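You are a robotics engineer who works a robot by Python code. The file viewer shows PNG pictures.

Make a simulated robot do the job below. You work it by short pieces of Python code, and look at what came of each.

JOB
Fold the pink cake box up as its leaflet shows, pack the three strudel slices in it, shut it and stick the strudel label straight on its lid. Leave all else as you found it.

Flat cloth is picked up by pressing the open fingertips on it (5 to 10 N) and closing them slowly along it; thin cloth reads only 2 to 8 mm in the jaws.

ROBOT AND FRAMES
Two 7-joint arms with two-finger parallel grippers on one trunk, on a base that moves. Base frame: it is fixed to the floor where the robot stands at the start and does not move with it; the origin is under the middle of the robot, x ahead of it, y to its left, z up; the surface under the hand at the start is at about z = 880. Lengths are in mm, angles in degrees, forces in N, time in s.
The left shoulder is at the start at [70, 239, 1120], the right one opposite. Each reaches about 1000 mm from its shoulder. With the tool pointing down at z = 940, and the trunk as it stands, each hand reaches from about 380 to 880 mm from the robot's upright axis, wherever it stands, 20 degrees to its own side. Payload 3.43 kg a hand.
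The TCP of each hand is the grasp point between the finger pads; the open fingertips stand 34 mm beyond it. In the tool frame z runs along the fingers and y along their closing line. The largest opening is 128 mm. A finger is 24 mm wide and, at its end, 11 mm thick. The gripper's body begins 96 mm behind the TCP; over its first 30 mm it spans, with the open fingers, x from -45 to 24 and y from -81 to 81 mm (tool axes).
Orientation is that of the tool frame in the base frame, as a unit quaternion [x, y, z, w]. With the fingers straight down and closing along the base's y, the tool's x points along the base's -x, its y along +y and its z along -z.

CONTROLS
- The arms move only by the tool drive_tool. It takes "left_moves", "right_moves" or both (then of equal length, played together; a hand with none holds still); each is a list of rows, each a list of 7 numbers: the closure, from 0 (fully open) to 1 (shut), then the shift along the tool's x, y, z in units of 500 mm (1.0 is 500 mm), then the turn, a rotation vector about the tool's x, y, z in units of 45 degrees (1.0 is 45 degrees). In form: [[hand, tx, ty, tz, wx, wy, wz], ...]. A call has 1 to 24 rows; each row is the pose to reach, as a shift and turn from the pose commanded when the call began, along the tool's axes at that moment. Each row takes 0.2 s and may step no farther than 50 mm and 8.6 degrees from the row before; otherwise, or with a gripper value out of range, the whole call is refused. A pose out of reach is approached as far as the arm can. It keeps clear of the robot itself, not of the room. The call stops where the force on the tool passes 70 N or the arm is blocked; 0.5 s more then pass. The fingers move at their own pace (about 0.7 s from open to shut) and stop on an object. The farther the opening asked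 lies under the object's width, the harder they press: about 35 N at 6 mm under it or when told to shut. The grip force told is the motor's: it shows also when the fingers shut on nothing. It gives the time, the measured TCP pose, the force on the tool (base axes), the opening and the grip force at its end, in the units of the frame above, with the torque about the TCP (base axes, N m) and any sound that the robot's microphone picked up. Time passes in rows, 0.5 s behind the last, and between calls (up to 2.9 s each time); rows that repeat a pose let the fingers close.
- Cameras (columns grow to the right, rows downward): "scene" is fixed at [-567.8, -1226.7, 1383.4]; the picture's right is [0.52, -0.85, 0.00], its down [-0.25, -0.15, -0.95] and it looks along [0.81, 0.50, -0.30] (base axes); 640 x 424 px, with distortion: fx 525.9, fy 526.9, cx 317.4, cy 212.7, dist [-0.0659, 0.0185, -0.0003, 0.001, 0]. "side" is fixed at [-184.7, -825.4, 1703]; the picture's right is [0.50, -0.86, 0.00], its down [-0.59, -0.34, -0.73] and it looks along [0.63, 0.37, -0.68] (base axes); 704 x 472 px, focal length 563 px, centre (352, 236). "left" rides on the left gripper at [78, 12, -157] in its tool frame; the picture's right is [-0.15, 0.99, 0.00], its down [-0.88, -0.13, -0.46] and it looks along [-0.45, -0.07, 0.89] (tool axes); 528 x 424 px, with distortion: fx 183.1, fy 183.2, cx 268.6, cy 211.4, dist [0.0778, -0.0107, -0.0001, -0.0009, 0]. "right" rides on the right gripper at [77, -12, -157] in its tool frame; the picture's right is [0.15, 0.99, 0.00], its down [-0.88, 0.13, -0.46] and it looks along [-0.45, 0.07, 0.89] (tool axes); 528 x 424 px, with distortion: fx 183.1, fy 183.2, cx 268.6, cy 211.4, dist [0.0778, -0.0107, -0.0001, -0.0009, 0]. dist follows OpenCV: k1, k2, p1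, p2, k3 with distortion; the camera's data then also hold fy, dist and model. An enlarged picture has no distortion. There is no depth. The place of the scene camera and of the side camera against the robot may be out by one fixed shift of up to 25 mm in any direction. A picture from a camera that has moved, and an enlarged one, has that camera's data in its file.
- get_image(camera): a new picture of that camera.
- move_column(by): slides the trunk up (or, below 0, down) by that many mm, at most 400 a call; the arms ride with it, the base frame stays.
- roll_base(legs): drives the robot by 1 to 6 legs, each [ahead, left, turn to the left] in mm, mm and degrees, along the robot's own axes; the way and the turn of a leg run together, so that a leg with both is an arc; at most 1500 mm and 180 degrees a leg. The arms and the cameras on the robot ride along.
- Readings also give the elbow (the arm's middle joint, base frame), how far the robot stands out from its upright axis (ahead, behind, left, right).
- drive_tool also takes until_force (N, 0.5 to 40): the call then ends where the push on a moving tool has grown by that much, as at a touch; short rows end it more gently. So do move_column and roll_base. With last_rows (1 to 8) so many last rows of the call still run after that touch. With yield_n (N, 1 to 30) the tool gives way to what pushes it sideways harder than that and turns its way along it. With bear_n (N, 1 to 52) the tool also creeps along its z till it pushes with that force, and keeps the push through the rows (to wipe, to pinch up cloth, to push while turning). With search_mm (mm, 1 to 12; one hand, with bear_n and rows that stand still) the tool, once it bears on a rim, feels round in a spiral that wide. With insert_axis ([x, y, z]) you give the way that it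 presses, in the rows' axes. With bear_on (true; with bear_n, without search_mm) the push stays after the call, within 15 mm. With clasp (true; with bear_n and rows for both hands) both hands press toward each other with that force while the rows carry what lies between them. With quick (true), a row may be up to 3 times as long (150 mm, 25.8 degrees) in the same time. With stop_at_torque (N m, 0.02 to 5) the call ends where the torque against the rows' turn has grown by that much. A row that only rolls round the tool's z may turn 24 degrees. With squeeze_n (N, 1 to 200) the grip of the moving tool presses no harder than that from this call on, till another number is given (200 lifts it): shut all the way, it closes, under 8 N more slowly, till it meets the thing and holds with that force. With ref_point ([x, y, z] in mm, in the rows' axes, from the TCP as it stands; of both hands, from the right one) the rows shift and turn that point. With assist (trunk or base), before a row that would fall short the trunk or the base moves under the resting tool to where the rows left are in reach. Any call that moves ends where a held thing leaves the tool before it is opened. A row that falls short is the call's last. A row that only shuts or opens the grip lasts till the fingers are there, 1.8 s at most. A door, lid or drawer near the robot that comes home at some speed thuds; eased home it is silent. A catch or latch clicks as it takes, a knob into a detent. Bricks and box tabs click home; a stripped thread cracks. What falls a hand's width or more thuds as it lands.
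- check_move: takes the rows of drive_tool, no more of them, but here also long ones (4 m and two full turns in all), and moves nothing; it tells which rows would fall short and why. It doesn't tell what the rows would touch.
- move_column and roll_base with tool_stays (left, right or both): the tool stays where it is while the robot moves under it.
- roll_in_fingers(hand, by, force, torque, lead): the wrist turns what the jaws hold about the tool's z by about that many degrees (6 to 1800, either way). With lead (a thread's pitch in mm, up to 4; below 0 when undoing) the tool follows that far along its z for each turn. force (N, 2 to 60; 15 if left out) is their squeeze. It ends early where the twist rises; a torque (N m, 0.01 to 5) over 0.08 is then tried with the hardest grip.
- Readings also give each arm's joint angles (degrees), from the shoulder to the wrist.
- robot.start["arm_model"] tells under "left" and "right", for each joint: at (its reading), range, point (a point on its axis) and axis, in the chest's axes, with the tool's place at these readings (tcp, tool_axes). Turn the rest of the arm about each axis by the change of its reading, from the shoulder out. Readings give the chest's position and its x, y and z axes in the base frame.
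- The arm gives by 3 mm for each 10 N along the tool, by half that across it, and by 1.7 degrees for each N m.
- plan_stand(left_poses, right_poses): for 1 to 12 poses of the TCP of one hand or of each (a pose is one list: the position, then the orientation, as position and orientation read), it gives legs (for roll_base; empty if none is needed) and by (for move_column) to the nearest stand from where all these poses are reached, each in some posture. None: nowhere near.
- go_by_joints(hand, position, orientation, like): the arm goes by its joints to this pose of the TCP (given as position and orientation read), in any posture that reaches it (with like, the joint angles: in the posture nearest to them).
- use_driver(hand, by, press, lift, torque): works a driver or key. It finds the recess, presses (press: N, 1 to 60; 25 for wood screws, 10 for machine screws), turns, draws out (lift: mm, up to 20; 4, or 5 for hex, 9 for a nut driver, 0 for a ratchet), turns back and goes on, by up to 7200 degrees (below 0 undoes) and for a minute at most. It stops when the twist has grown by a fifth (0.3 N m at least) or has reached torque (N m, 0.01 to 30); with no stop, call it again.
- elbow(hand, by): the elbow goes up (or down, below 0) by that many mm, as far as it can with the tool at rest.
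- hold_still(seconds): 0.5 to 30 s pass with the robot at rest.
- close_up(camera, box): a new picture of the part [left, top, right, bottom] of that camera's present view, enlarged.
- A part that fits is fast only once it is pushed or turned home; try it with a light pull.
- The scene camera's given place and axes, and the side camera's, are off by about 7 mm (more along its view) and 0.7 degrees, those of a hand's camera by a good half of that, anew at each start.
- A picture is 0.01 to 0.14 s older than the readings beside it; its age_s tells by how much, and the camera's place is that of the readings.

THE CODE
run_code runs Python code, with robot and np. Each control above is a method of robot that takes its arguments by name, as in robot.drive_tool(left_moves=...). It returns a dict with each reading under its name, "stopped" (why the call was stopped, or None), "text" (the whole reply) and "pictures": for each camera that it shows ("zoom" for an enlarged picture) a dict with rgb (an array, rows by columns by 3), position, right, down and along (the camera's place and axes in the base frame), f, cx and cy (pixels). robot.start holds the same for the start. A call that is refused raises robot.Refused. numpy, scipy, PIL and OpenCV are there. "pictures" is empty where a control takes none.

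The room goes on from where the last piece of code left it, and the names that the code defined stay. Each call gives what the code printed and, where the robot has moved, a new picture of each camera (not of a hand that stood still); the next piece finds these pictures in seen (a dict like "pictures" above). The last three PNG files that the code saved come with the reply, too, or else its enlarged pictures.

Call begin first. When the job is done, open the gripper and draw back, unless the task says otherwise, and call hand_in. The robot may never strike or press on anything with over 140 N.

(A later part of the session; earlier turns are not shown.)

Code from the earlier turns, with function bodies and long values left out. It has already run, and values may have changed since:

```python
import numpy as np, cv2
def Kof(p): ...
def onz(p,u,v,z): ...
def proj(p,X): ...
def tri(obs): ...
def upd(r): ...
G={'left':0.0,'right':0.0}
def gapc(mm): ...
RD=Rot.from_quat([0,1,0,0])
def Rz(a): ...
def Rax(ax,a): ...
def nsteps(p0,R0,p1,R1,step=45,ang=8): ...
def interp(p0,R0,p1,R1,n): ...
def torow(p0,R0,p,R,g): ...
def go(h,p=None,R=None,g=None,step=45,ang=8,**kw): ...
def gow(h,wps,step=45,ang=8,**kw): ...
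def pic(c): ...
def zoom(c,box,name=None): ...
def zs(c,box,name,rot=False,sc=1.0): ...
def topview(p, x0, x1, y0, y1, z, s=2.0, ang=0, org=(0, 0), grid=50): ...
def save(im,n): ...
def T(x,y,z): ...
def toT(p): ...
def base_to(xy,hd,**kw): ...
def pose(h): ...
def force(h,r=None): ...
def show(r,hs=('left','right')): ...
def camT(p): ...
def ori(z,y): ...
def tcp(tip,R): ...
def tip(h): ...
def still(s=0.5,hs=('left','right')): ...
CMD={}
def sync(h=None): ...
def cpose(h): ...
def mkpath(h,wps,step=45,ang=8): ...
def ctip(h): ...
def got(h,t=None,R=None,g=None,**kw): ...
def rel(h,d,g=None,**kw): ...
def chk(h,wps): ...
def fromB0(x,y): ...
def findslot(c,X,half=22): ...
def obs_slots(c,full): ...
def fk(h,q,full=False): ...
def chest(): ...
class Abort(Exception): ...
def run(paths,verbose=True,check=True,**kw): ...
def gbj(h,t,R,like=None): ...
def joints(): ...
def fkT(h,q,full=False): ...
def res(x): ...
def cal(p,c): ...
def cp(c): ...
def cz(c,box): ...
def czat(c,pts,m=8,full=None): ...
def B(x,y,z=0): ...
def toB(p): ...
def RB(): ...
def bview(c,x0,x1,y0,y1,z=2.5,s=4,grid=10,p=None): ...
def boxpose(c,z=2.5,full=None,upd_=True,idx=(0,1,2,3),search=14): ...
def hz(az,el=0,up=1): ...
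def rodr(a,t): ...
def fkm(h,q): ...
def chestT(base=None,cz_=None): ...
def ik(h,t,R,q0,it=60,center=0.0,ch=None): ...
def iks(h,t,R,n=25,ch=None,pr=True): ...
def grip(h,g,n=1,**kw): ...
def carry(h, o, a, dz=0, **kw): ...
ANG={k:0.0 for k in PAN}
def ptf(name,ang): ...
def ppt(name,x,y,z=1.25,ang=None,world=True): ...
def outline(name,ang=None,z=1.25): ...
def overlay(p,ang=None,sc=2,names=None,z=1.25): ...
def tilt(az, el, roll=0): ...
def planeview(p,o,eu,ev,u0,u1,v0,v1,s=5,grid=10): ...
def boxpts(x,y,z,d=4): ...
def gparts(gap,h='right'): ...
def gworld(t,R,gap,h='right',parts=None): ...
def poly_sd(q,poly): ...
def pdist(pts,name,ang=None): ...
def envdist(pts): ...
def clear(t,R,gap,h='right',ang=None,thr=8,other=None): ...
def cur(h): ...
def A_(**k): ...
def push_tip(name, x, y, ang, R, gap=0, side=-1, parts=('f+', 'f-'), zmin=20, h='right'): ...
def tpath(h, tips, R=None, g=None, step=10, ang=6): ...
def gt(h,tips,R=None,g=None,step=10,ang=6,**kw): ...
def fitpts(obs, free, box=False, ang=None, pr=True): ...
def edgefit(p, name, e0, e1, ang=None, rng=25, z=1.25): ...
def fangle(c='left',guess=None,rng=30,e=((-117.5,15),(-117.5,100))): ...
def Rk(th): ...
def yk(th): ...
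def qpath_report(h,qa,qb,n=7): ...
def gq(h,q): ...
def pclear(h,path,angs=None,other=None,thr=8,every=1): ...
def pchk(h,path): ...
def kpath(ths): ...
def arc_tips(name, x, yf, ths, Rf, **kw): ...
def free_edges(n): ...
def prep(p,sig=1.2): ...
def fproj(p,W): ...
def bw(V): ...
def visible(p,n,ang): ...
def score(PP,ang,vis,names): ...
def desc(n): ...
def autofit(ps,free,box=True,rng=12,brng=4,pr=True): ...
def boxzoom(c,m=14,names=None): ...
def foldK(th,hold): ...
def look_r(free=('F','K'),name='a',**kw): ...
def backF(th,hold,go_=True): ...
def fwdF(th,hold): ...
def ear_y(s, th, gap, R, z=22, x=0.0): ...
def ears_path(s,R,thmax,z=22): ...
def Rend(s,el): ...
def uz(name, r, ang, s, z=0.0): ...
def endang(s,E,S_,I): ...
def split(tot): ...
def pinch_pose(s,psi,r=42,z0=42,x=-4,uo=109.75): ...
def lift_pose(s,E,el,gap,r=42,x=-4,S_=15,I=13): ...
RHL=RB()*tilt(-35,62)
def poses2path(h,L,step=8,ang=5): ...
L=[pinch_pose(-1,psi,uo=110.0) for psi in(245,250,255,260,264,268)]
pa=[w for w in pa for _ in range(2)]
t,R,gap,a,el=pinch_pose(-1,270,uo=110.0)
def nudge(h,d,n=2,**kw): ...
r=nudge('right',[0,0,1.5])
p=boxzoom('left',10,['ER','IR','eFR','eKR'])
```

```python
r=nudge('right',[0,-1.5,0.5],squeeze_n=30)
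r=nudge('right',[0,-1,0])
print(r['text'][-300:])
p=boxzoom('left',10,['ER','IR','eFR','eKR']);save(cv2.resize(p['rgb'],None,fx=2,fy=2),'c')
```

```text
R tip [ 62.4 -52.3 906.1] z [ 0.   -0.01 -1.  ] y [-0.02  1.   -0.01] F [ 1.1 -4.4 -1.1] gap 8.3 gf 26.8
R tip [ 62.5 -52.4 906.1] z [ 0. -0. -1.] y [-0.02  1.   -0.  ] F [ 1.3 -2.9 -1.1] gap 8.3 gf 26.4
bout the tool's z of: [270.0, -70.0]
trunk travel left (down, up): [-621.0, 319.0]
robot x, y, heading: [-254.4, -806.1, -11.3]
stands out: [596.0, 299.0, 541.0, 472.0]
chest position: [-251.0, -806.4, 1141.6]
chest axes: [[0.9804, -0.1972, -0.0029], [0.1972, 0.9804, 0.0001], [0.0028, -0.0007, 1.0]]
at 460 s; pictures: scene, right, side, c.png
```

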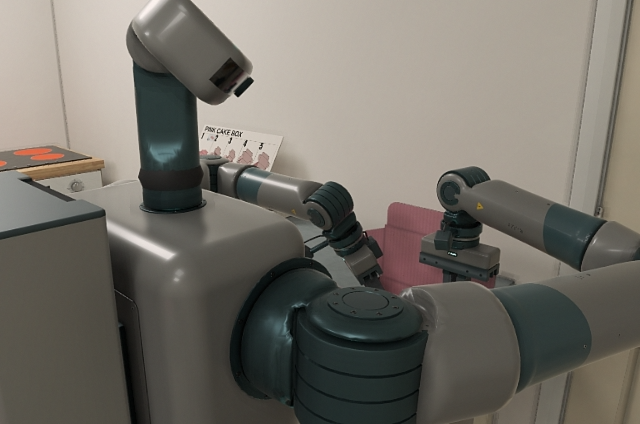

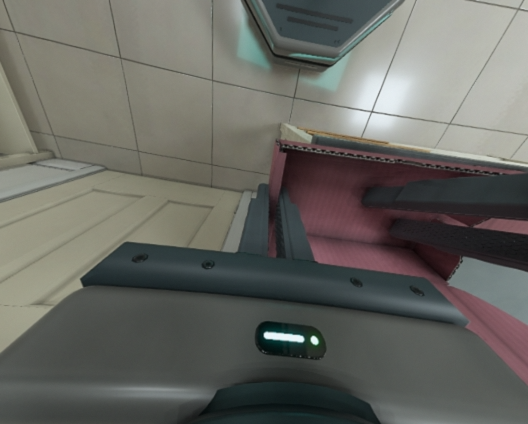

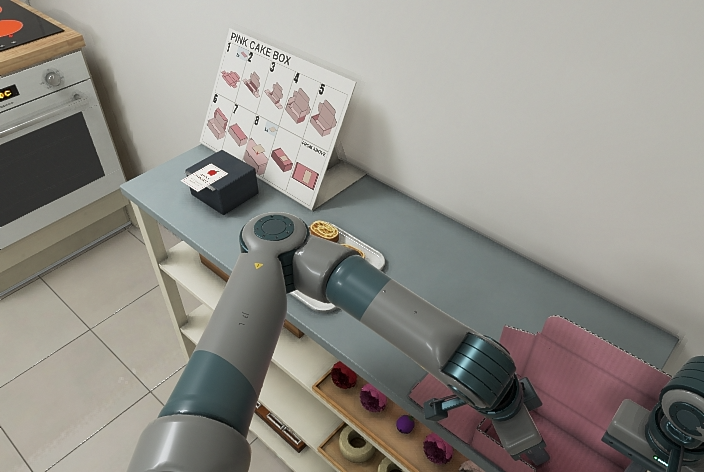

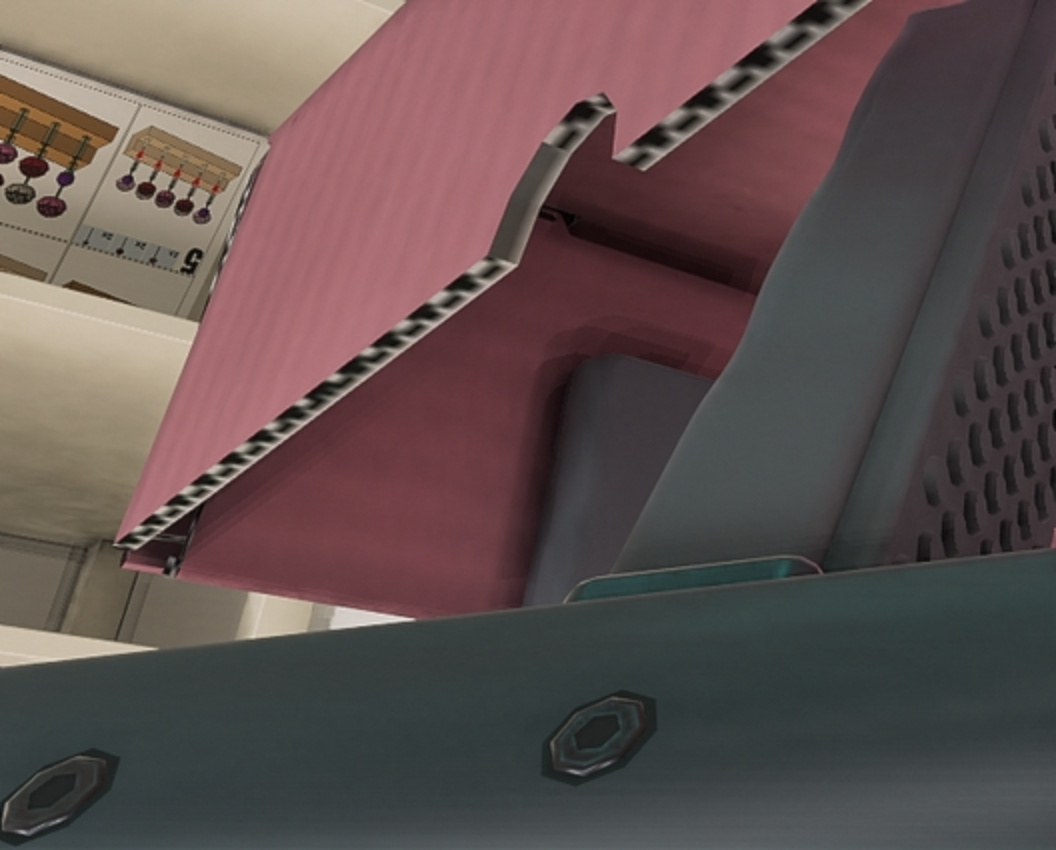

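```python
r=nudge('right',[0,-1,-0.5])
rel('left',[0,0,10],step=4);sync('left')
pa=tpath('left',[(ctip('left')+[-10,10,90],RHL),(B(-30,130,170),Rz(10)*RD,0.0),(B(-25,90,120),RB()*Rax([1,0,0],-35)*Rz(20)*RD,0.0)],step=25,ang=8)
pclear('left',pa,other=cur('right'),thr=7,every=2)
if pchk('left',pa): run({'left':pa})
still(0.5,[])
p=czat('left',[B(x,-102,z) for x in(-62,62) for z in(-3,66)],m=4);save(cv2.resize(p['rgb'],None,fx=2,fy=2),'a');save(overlay(p),'b')
```

```text
R tip [ 62.5 -52.4 906.1] z [ 0. -0. -1.] y [-0.02  1.   -0.  ] F [ 0.9 -2.9 -0.2] gap 8.3 gf 26.3
L tip [ 71.3  90.2 889.4] z [ 0.39 -0.26 -0.88] y [0.56 0.83 0.  ] F [-1.   0.6 -0.7] gap 50.0 gf 0.1
0 [ 5. 41. 32.] hands:32
2 [-0. 46. 77.] hands:34
4 [ -6.  61. 109.] hands:29
6 [-13.  85. 129.] hands:35
every row is in reach
L tip [  38.1  140.9 1001.5] z [ 0.01 -0.57 -0.82] y [-0.35  0.77 -0.54] F [ 0.3 -1.2  0.3] gap 128.0 gf 0.1
at 467 s; pictures: scene, left, side, a.png, b.png
```

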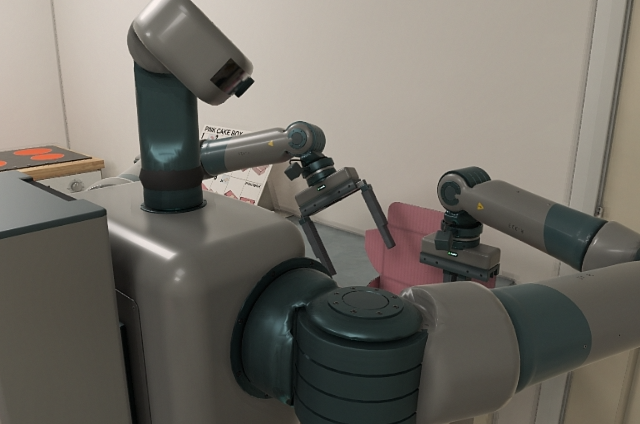

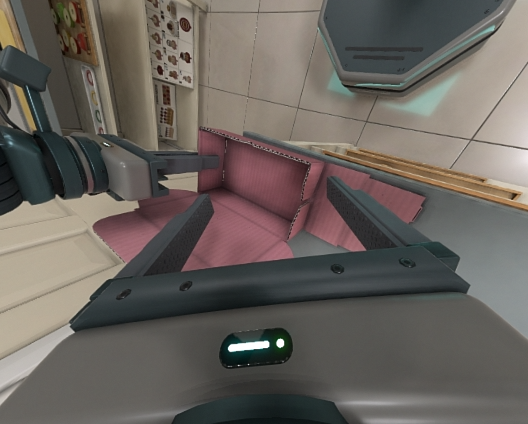

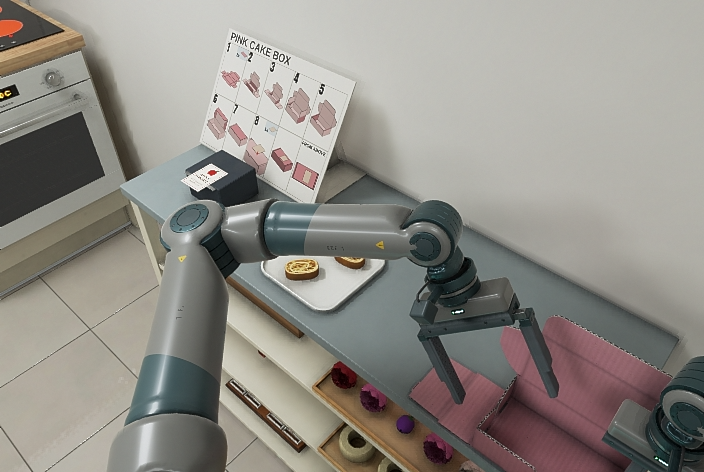

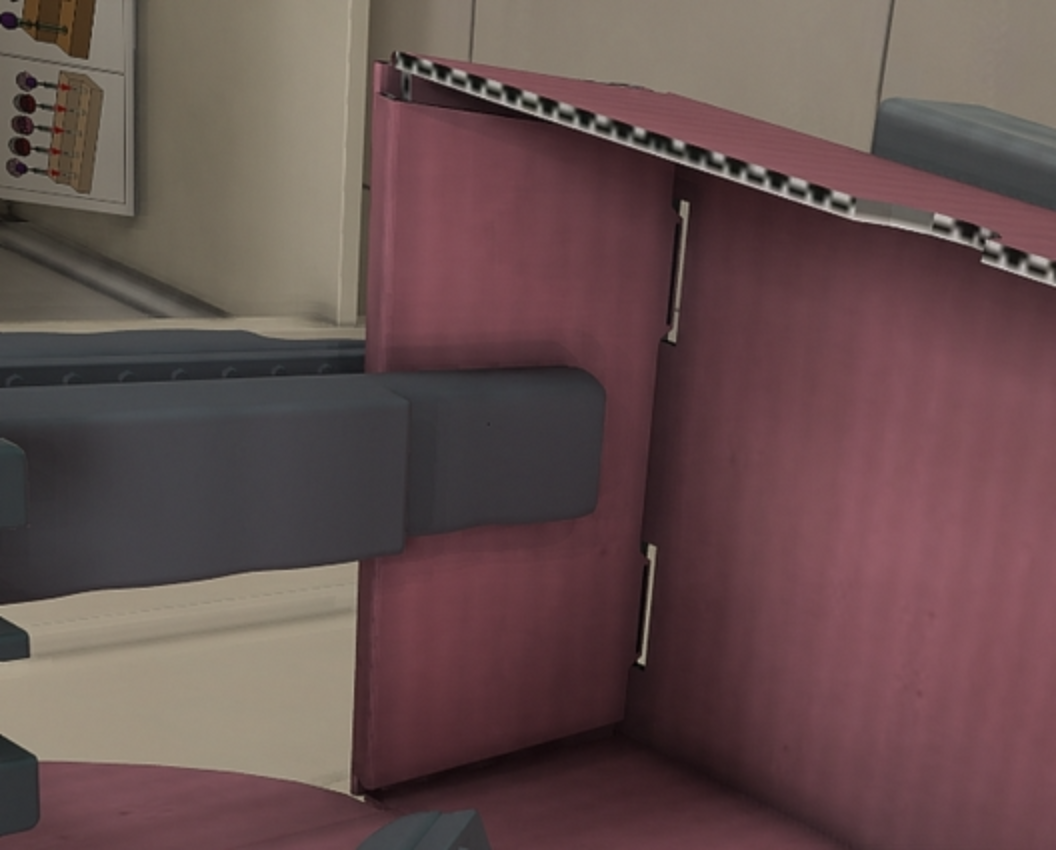

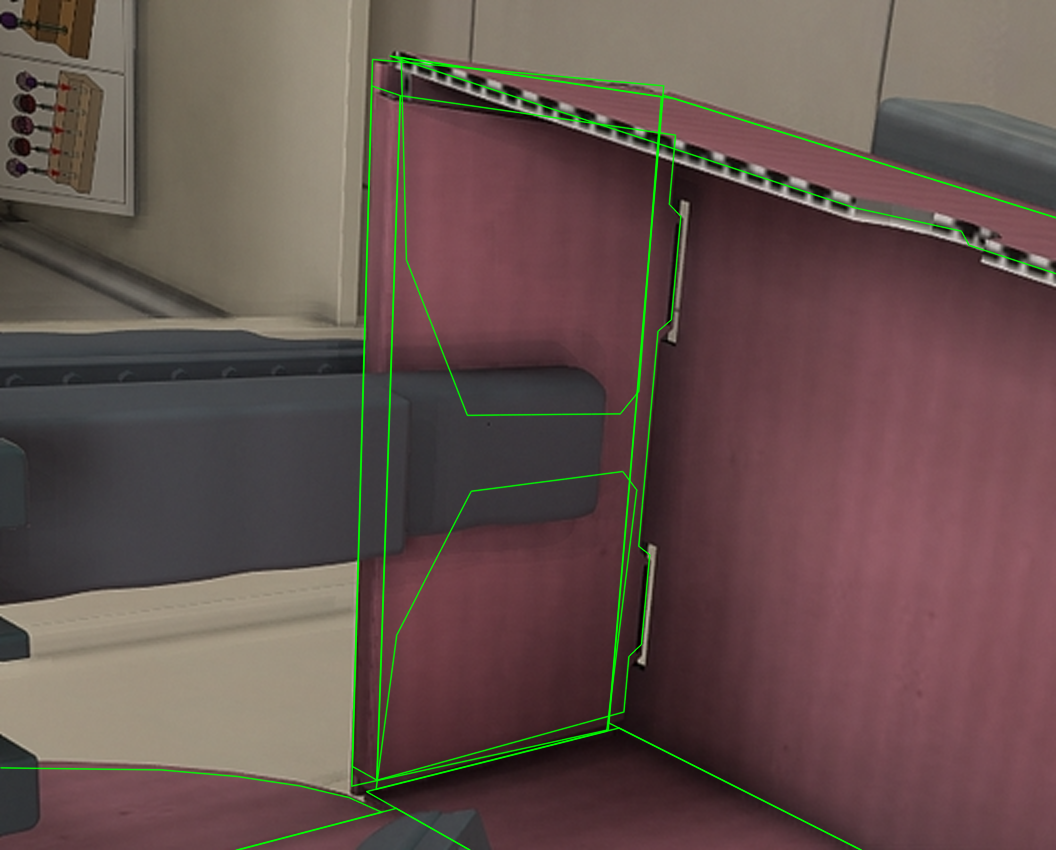

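```python
def zz(c,pts,name,m=3):
    p=czat(c,pts,m=m);save(cv2.resize(p['rgb'],None,fx=1.6,fy=1.6,interpolation=cv2.INTER_CUBIC),name);return p
zz('left',[B(x,-102,z) for x in(-48,-14) for z in(-3,12)],'a')
r=grip('right',gapc(13),3);print([l for l in r['text'].split('\n') if 'left_' not in l and 'right_' not in l])
zz('left',[B(x,-102,z) for x in(-48,-14) for z in(-3,12)],'b')
zz('right',[B(x,y,z) for x in(-62,0) for z in(0,62) for y in(-112,-90)],'c')
```

```text
R tip [ 64.2 -51.2 905.9] z [-0. -0. -1.] y [-0.02  1.   -0.  ] F [-0.7 -0.4  0.3] gap 13.4 gf 0.0
['time: 468.4', "right joints allow a turn about the tool's z of: [270.0, -70.0]", 'trunk travel left (down, up): [-621.0, 319.0]', 'robot x, y, heading: [-254.4, -806.1, -11.3]', 'stands out: [596.0, 299.0, 632.0, 473.0]', 'chest position: [-247.8, -804.9, 1141.2]', 'chest axes: [[0.9803, -0.1973, -0.0043], [0.1973, 0.9803, -0.0007], [0.0043, -0.0001, 1.0]]']
at 468 s; pictures: scene, right, side, a.png, b.png, c.png
```

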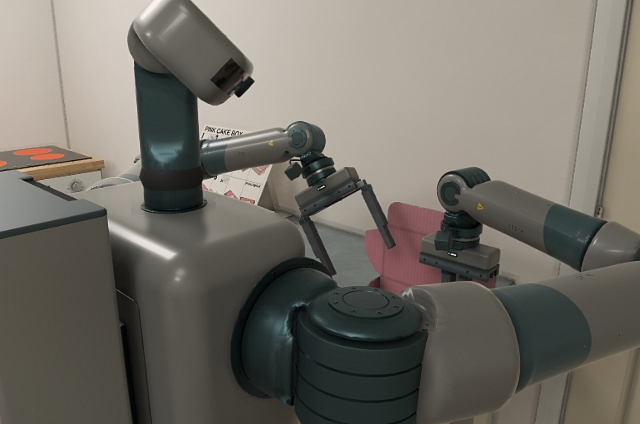

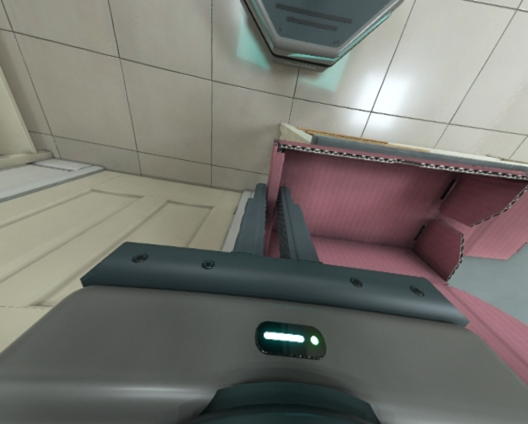

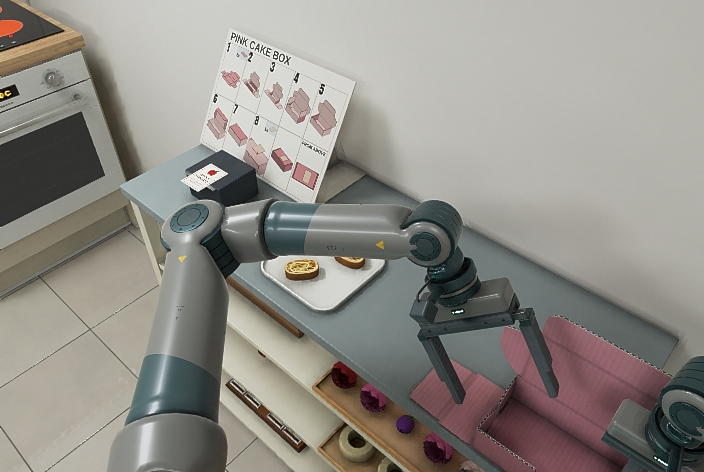

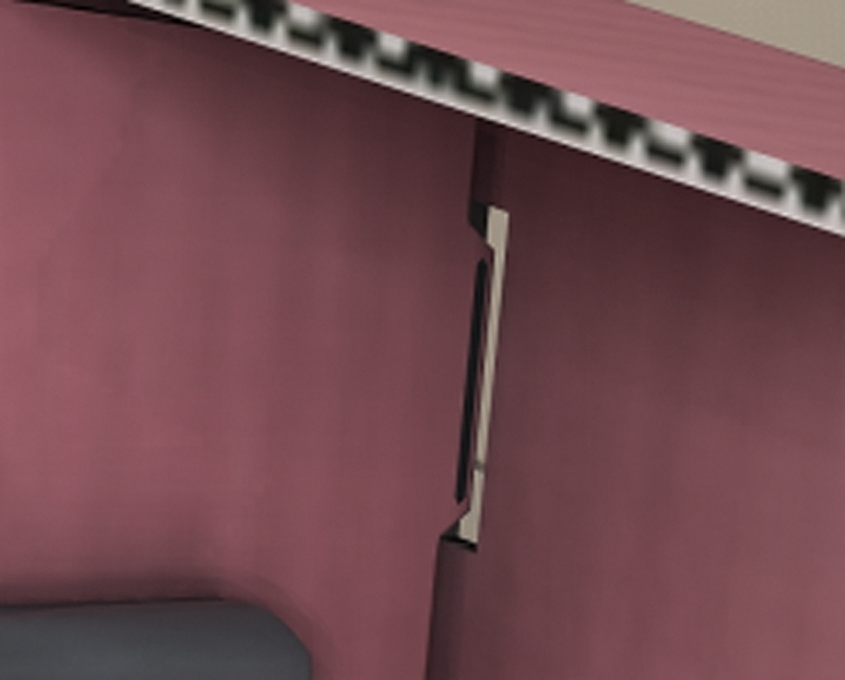

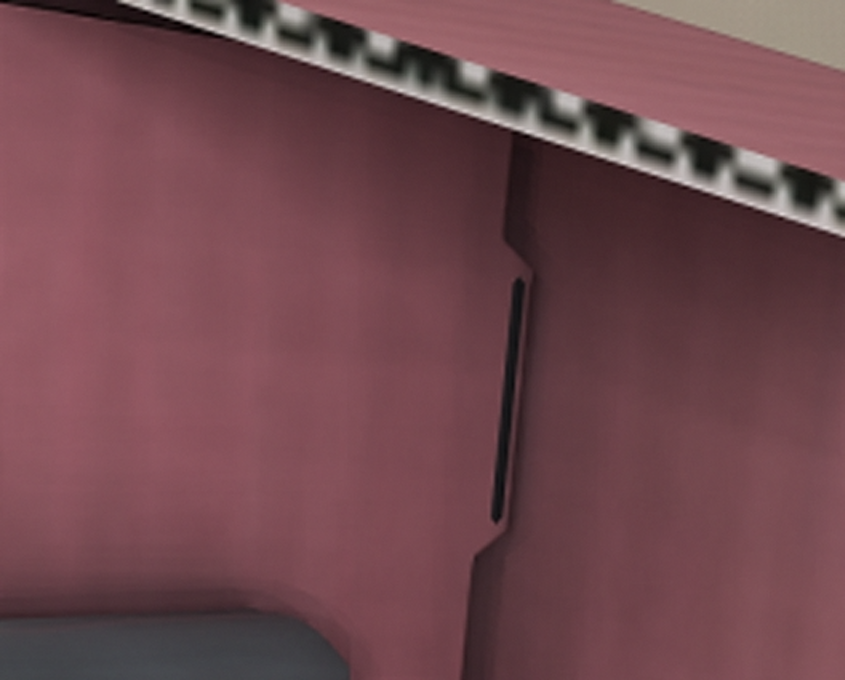

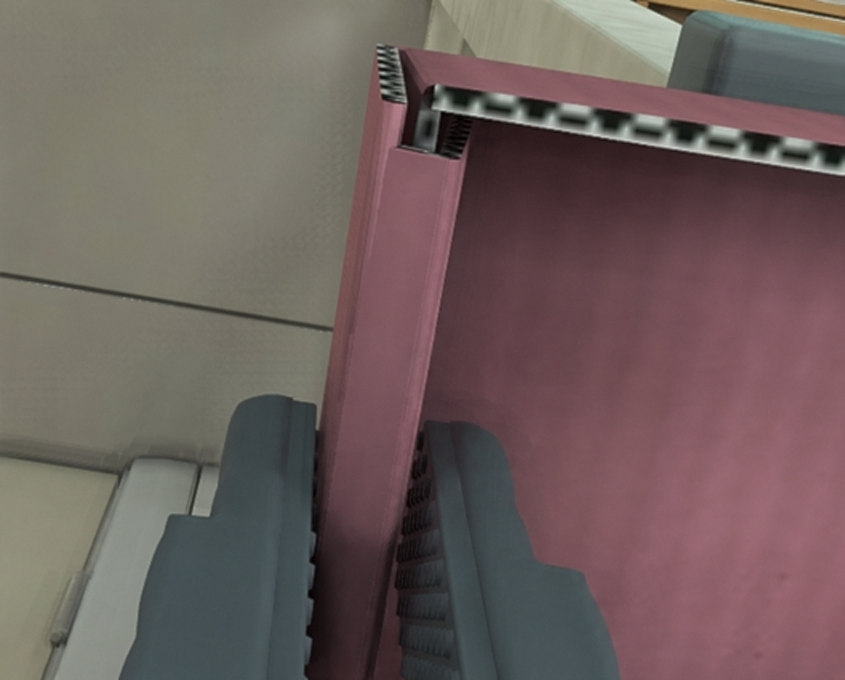

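```python
got('left',B(-40,260,170),RB()*Rax([1,0,0],-35)*Rz(20)*RD)
r=grip('right',gapc(5),3,squeeze_n=30)
r=nudge('right',[0,0,0.8])
carry('right',[80,125],0.5,dz=0.5)
still(0.5,['right'])
p=boxzoom('left',15);autofit([p,boxzoom('right',15)],['F','K'],rng=3,brng=5);save(overlay(p),'a')
```

```text
L tip [  19.9  311.3 1052.4] z [ 0.01 -0.57 -0.82] y [-0.35  0.76 -0.54] F [0.7 0.6 0.5] gap 128.0 gf 0.1
R tip [ 63.1 -53.  906.2] z [-0. -0. -1.] y [-0.02  1.   -0.  ] F [ 0.2  0.2 -1. ] gap 8.6 gf 25.9
R tip [ 63.6 -52.1 907.5] z [-0.   -0.01 -1.  ] y [-0.02  1.   -0.01] F [ 0.2 -0.2 -0.7] gap 8.6 gf 24.4
R tip [ 76.3  19.7 907.2] z [ 0. -0. -1.] y [-0.01  1.   -0.  ] F [ 0.5 -0.8 -0.6] gap 8.6 gf 25.3
R tip [ 75.9  19.6 907.2] z [ 0.   -0.01 -1.  ] y [-0.01  1.   -0.01] F [-0.   0.1  0. ] gap 8.6 gf 25.5
box [ 79.7 125.7] 0.4 {'F': 87.0, 'K': 89.1}
at 474 s; pictures: scene, right, left, side, a.png
```

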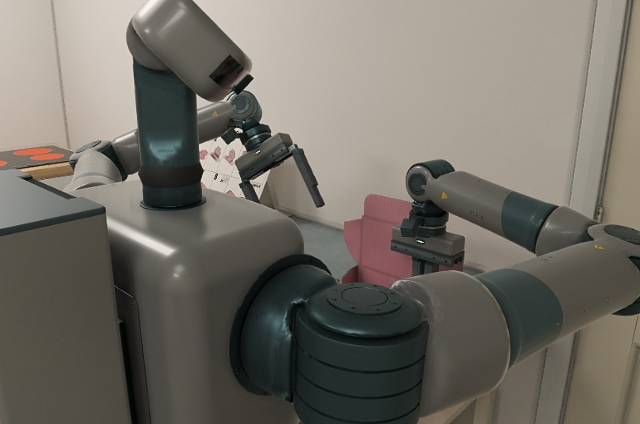

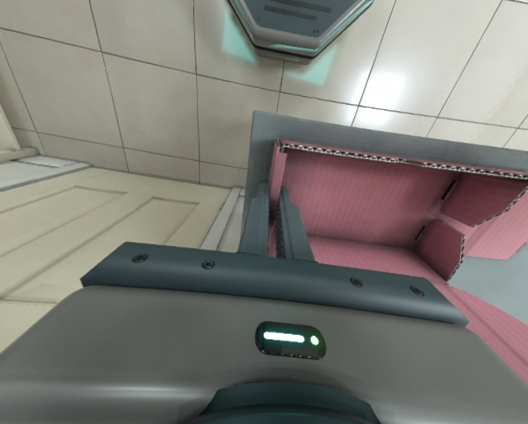

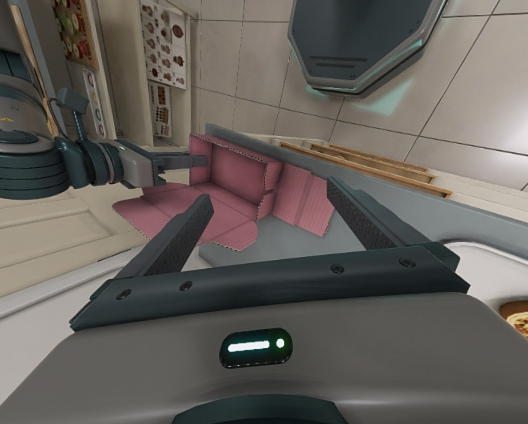

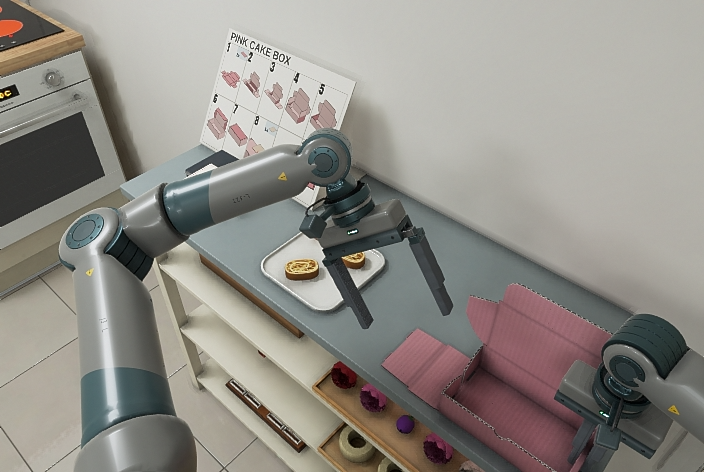

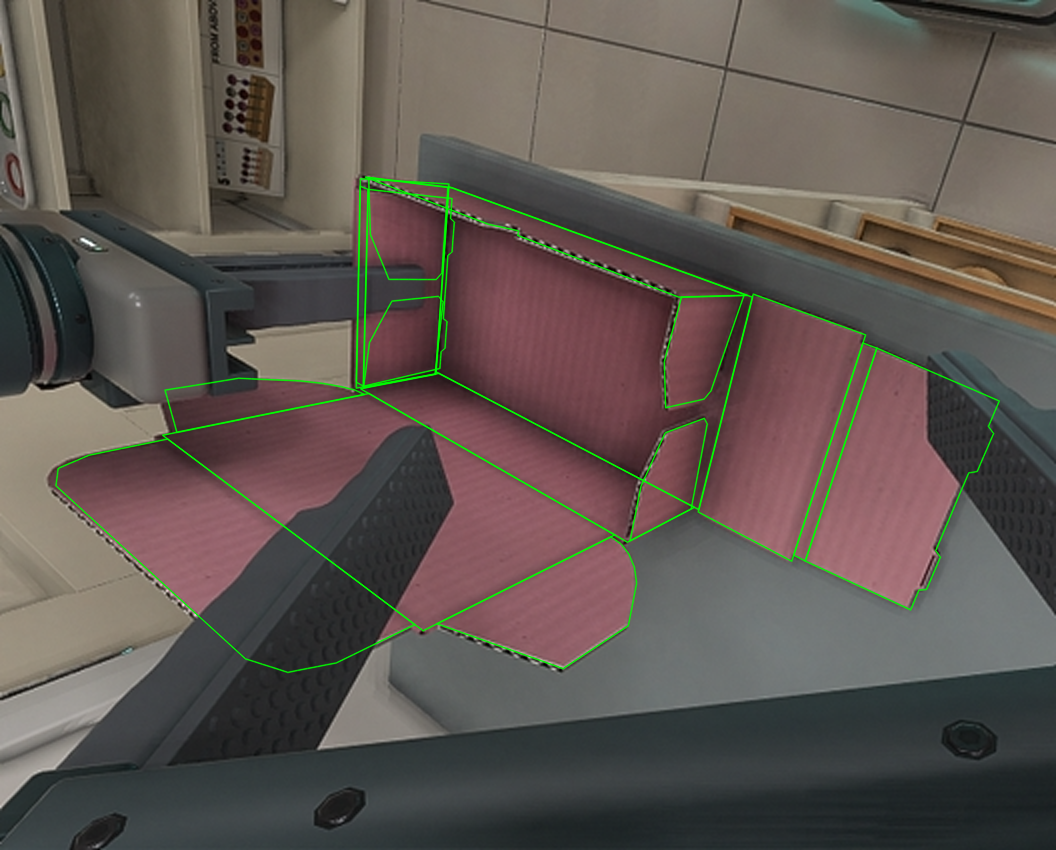

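```python
got('left',B(-25,90,120),RB()*Rax([1,0,0],-35)*Rz(20)*RD)
r=grip('right',gapc(5),3,squeeze_n=10)
zz('left',[B(x,-102,z) for x in(-48,-14) for z in(-3,12)],'a')
for k in range(5):
    r=nudge('right',[0,0,-3],n=3)
    if force('right')[2]>32: break
zz('left',[B(x,-102,z) for x in(-48,-14) for z in(-3,12)],'b')
zz('right',[B(x,y,z) for x in(-62,0) for z in(0,62) for y in(-112,-90)],'c')
```

```text
L tip [ 54.  216.1 999.5] z [-0.   -0.57 -0.82] y [-0.35  0.77 -0.54] F [ 0.  -0.1  0.7] gap 128.0 gf 0.0
R tip [ 76.2  19.2 907.4] z [ 0.   -0.01 -1.  ] y [-0.01  1.   -0.01] F [0.1 0.  0.1] gap 8.6 gf 25.1
R tip [ 77.8  20.1 906.4] z [ 0. -0. -1.] y [-0.01  1.   -0.  ] F [-0.5 -0.1  2.3] gap 8.6 gf 25.0
R tip [ 77.8  20.1 906.4] z [ 0. -0. -1.] y [-0.01  1.   -0.  ] F [ 1.6  0.8 10.5] gap 8.6 gf 25.4
R tip [ 77.8  20.1 906.4] z [ 0. -0. -1.] y [-0.01  1.   -0.  ] F [ 0.5 -0.7 17.4] gap 8.6 gf 25.3
R tip [ 77.8  20.2 906.4] z [ 0.   -0.01 -1.  ] y [-0.01  1.   -0.01] F [-1.  -1.4 24.3] gap 8.6 gf 25.0
R tip [ 77.3  19.6 904.9] z [ 0.   -0.01 -1.  ] y [-0.01  1.   -0.01] F [-1.5 -2.3 27.8] gap 8.4 gf 25.9
at 482 s; pictures: scene, left, side, a.png, b.png, c.png
```

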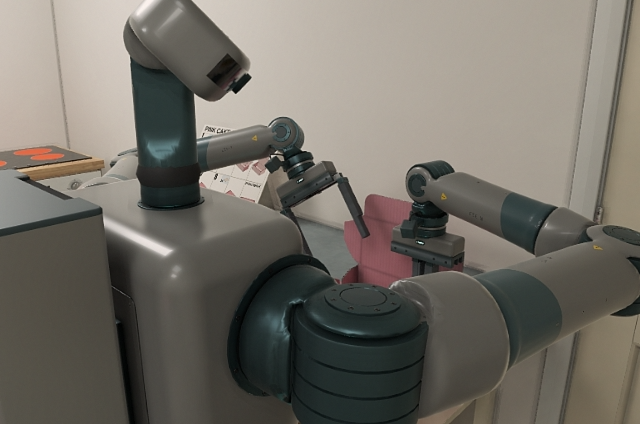

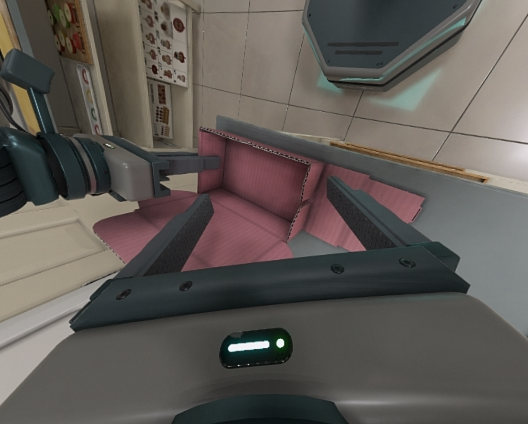

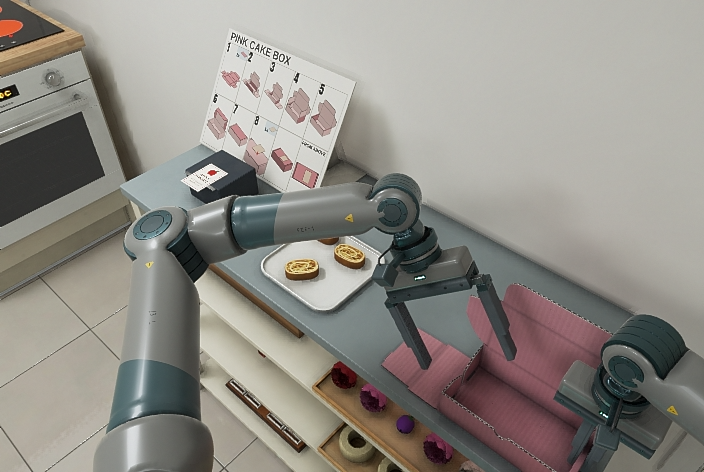

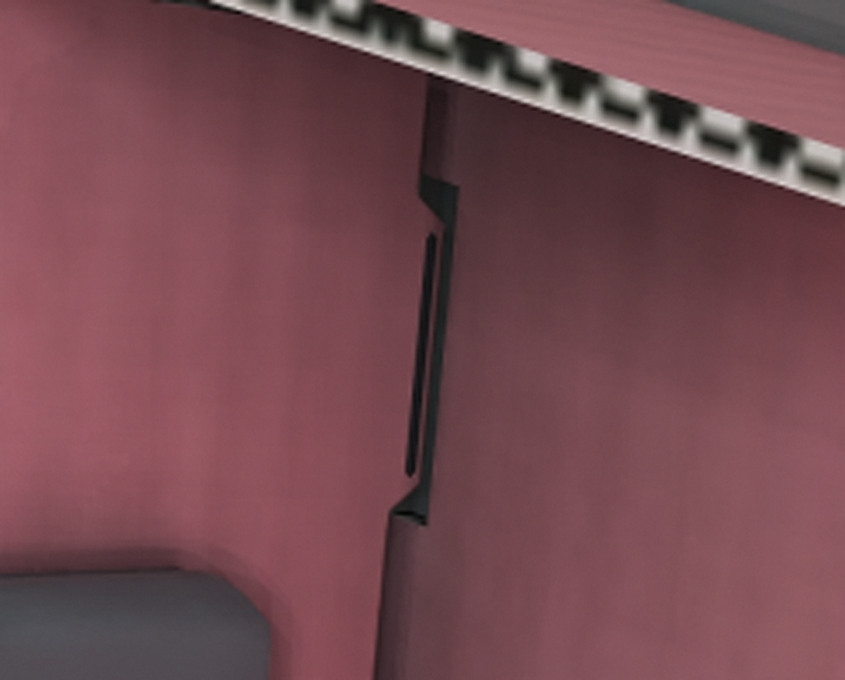

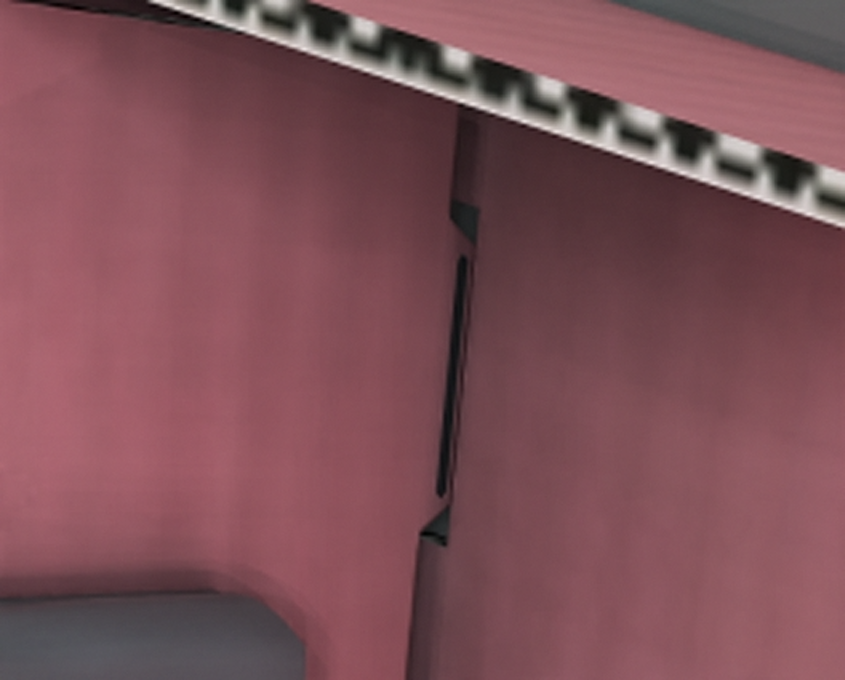

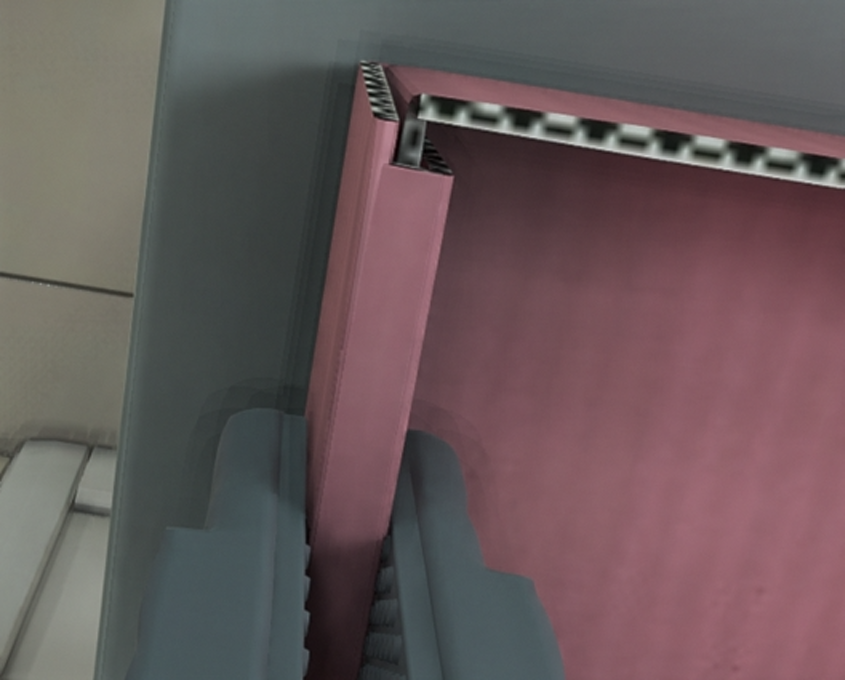

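```python
for k in range(2):
    r=nudge('right',[0,0,-2.5],n=3)
    print([l for l in r['text'].split('\n') if not any(w in l for w in('left_','right_','chest','stands','trunk','robot x','allow'))])
    if force('right')[2]>36: break
zz('left',[B(x,-102,z) for x in(-48,-14) for z in(-3,12)],'b')
zz('left',[B(x,-102,z) for x in(14,48) for z in(-3,12)],'c')
```

```text
R tip [ 77.3  19.7 904.5] z [ 0.   -0.01 -1.  ] y [-0.01  1.   -0.01] F [-2.  -3.1 32.5] gap 8.4 gf 25.6
  >> heard: click, click
['time: 483.5', 'heard: click, click']
R tip [ 77.6  21.1 893.6] z [ 0.  0. -1.] y [-0.01  1.    0.  ] F [ 1.3  1.2 14.5] gap 9.6 gf 10.2
['time: 484.8']
at 485 s; pictures: scene, right, side, b.png, c.png
```

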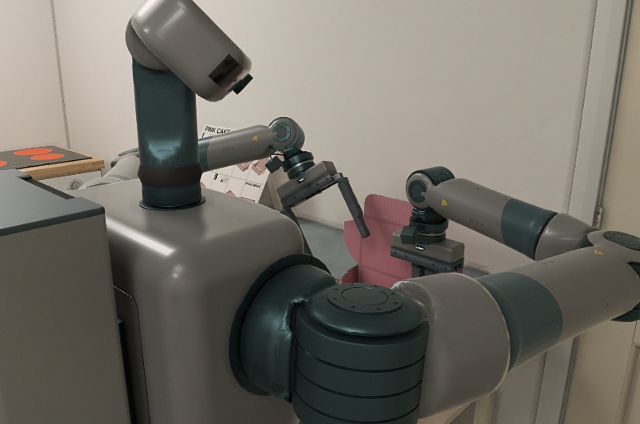

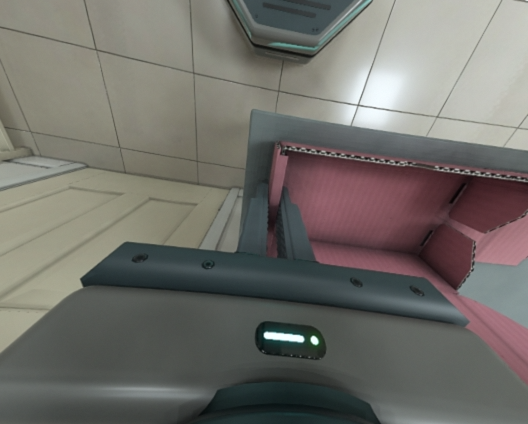

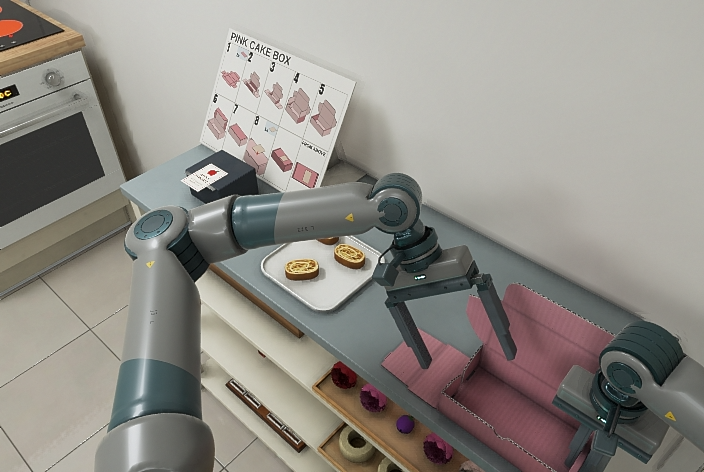

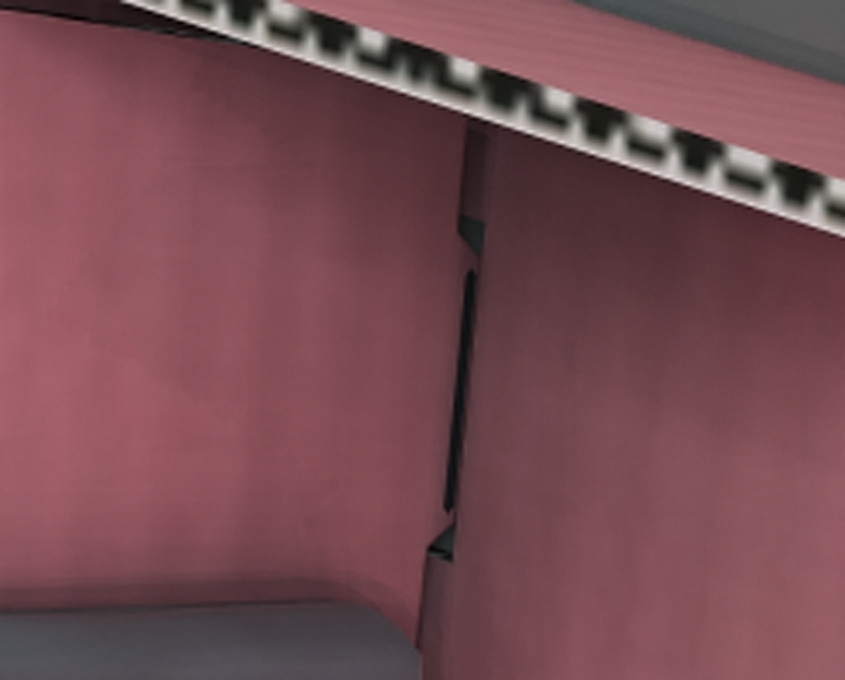

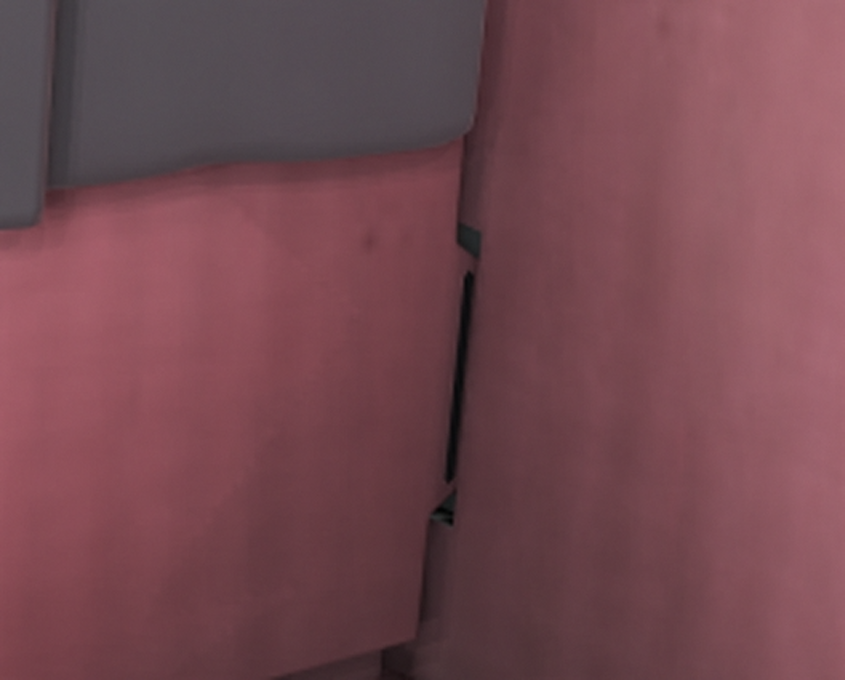

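```python
r=nudge('right',[0,0,5],n=3)
r=grip('right',gapc(30),3);sync('right')
rel('right',[0,0,10]);still(1,['right'])
zz('left',[B(x,-102,z) for x in(-62,62) for z in(-3,66)],'a')
p=boxzoom('left',15);p2=boxzoom('right',15);autofit([p,p2],['F','K','eFL','eKL'],rng=3,brng=2);save(overlay(p2),'b')
zz('right',[B(x,y,z) for x in(-62,0) for z in(0,62) for y in(-112,-90)],'c')
```

```text
R tip [ 77.3  21.  893.4] z [ 0.  0. -1.] y [-0.01  1.    0.  ] F [0.3 1.6 3.5] gap 9.2 gf 10.1
R tip [ 77.3  20.5 893.3] z [ 0.  0. -1.] y [-0.01  1.    0.  ] F [ 0.4 -0.1  0.5] gap 30.3 gf 0.1
R tip [ 76.7  21.7 903. ] z [ 0.  0. -1.] y [-0.01  1.    0.  ] F [-0.4 -0.1  0.6] gap 30.3 gf 0.1
R tip [ 76.6  21.7 902.9] z [ 0.  0. -1.] y [-0.01  1.    0.  ] F [ 0.9 -0.1 -0.9] gap 30.3 gf 0.0
box [ 81.  125.2] 0.5 {'F': 86.8, 'K': 89.3, 'eFL': 91.7, 'eKL': 91.6}
at 489 s; pictures: scene, right, side, a.png, b.png, c.png
```

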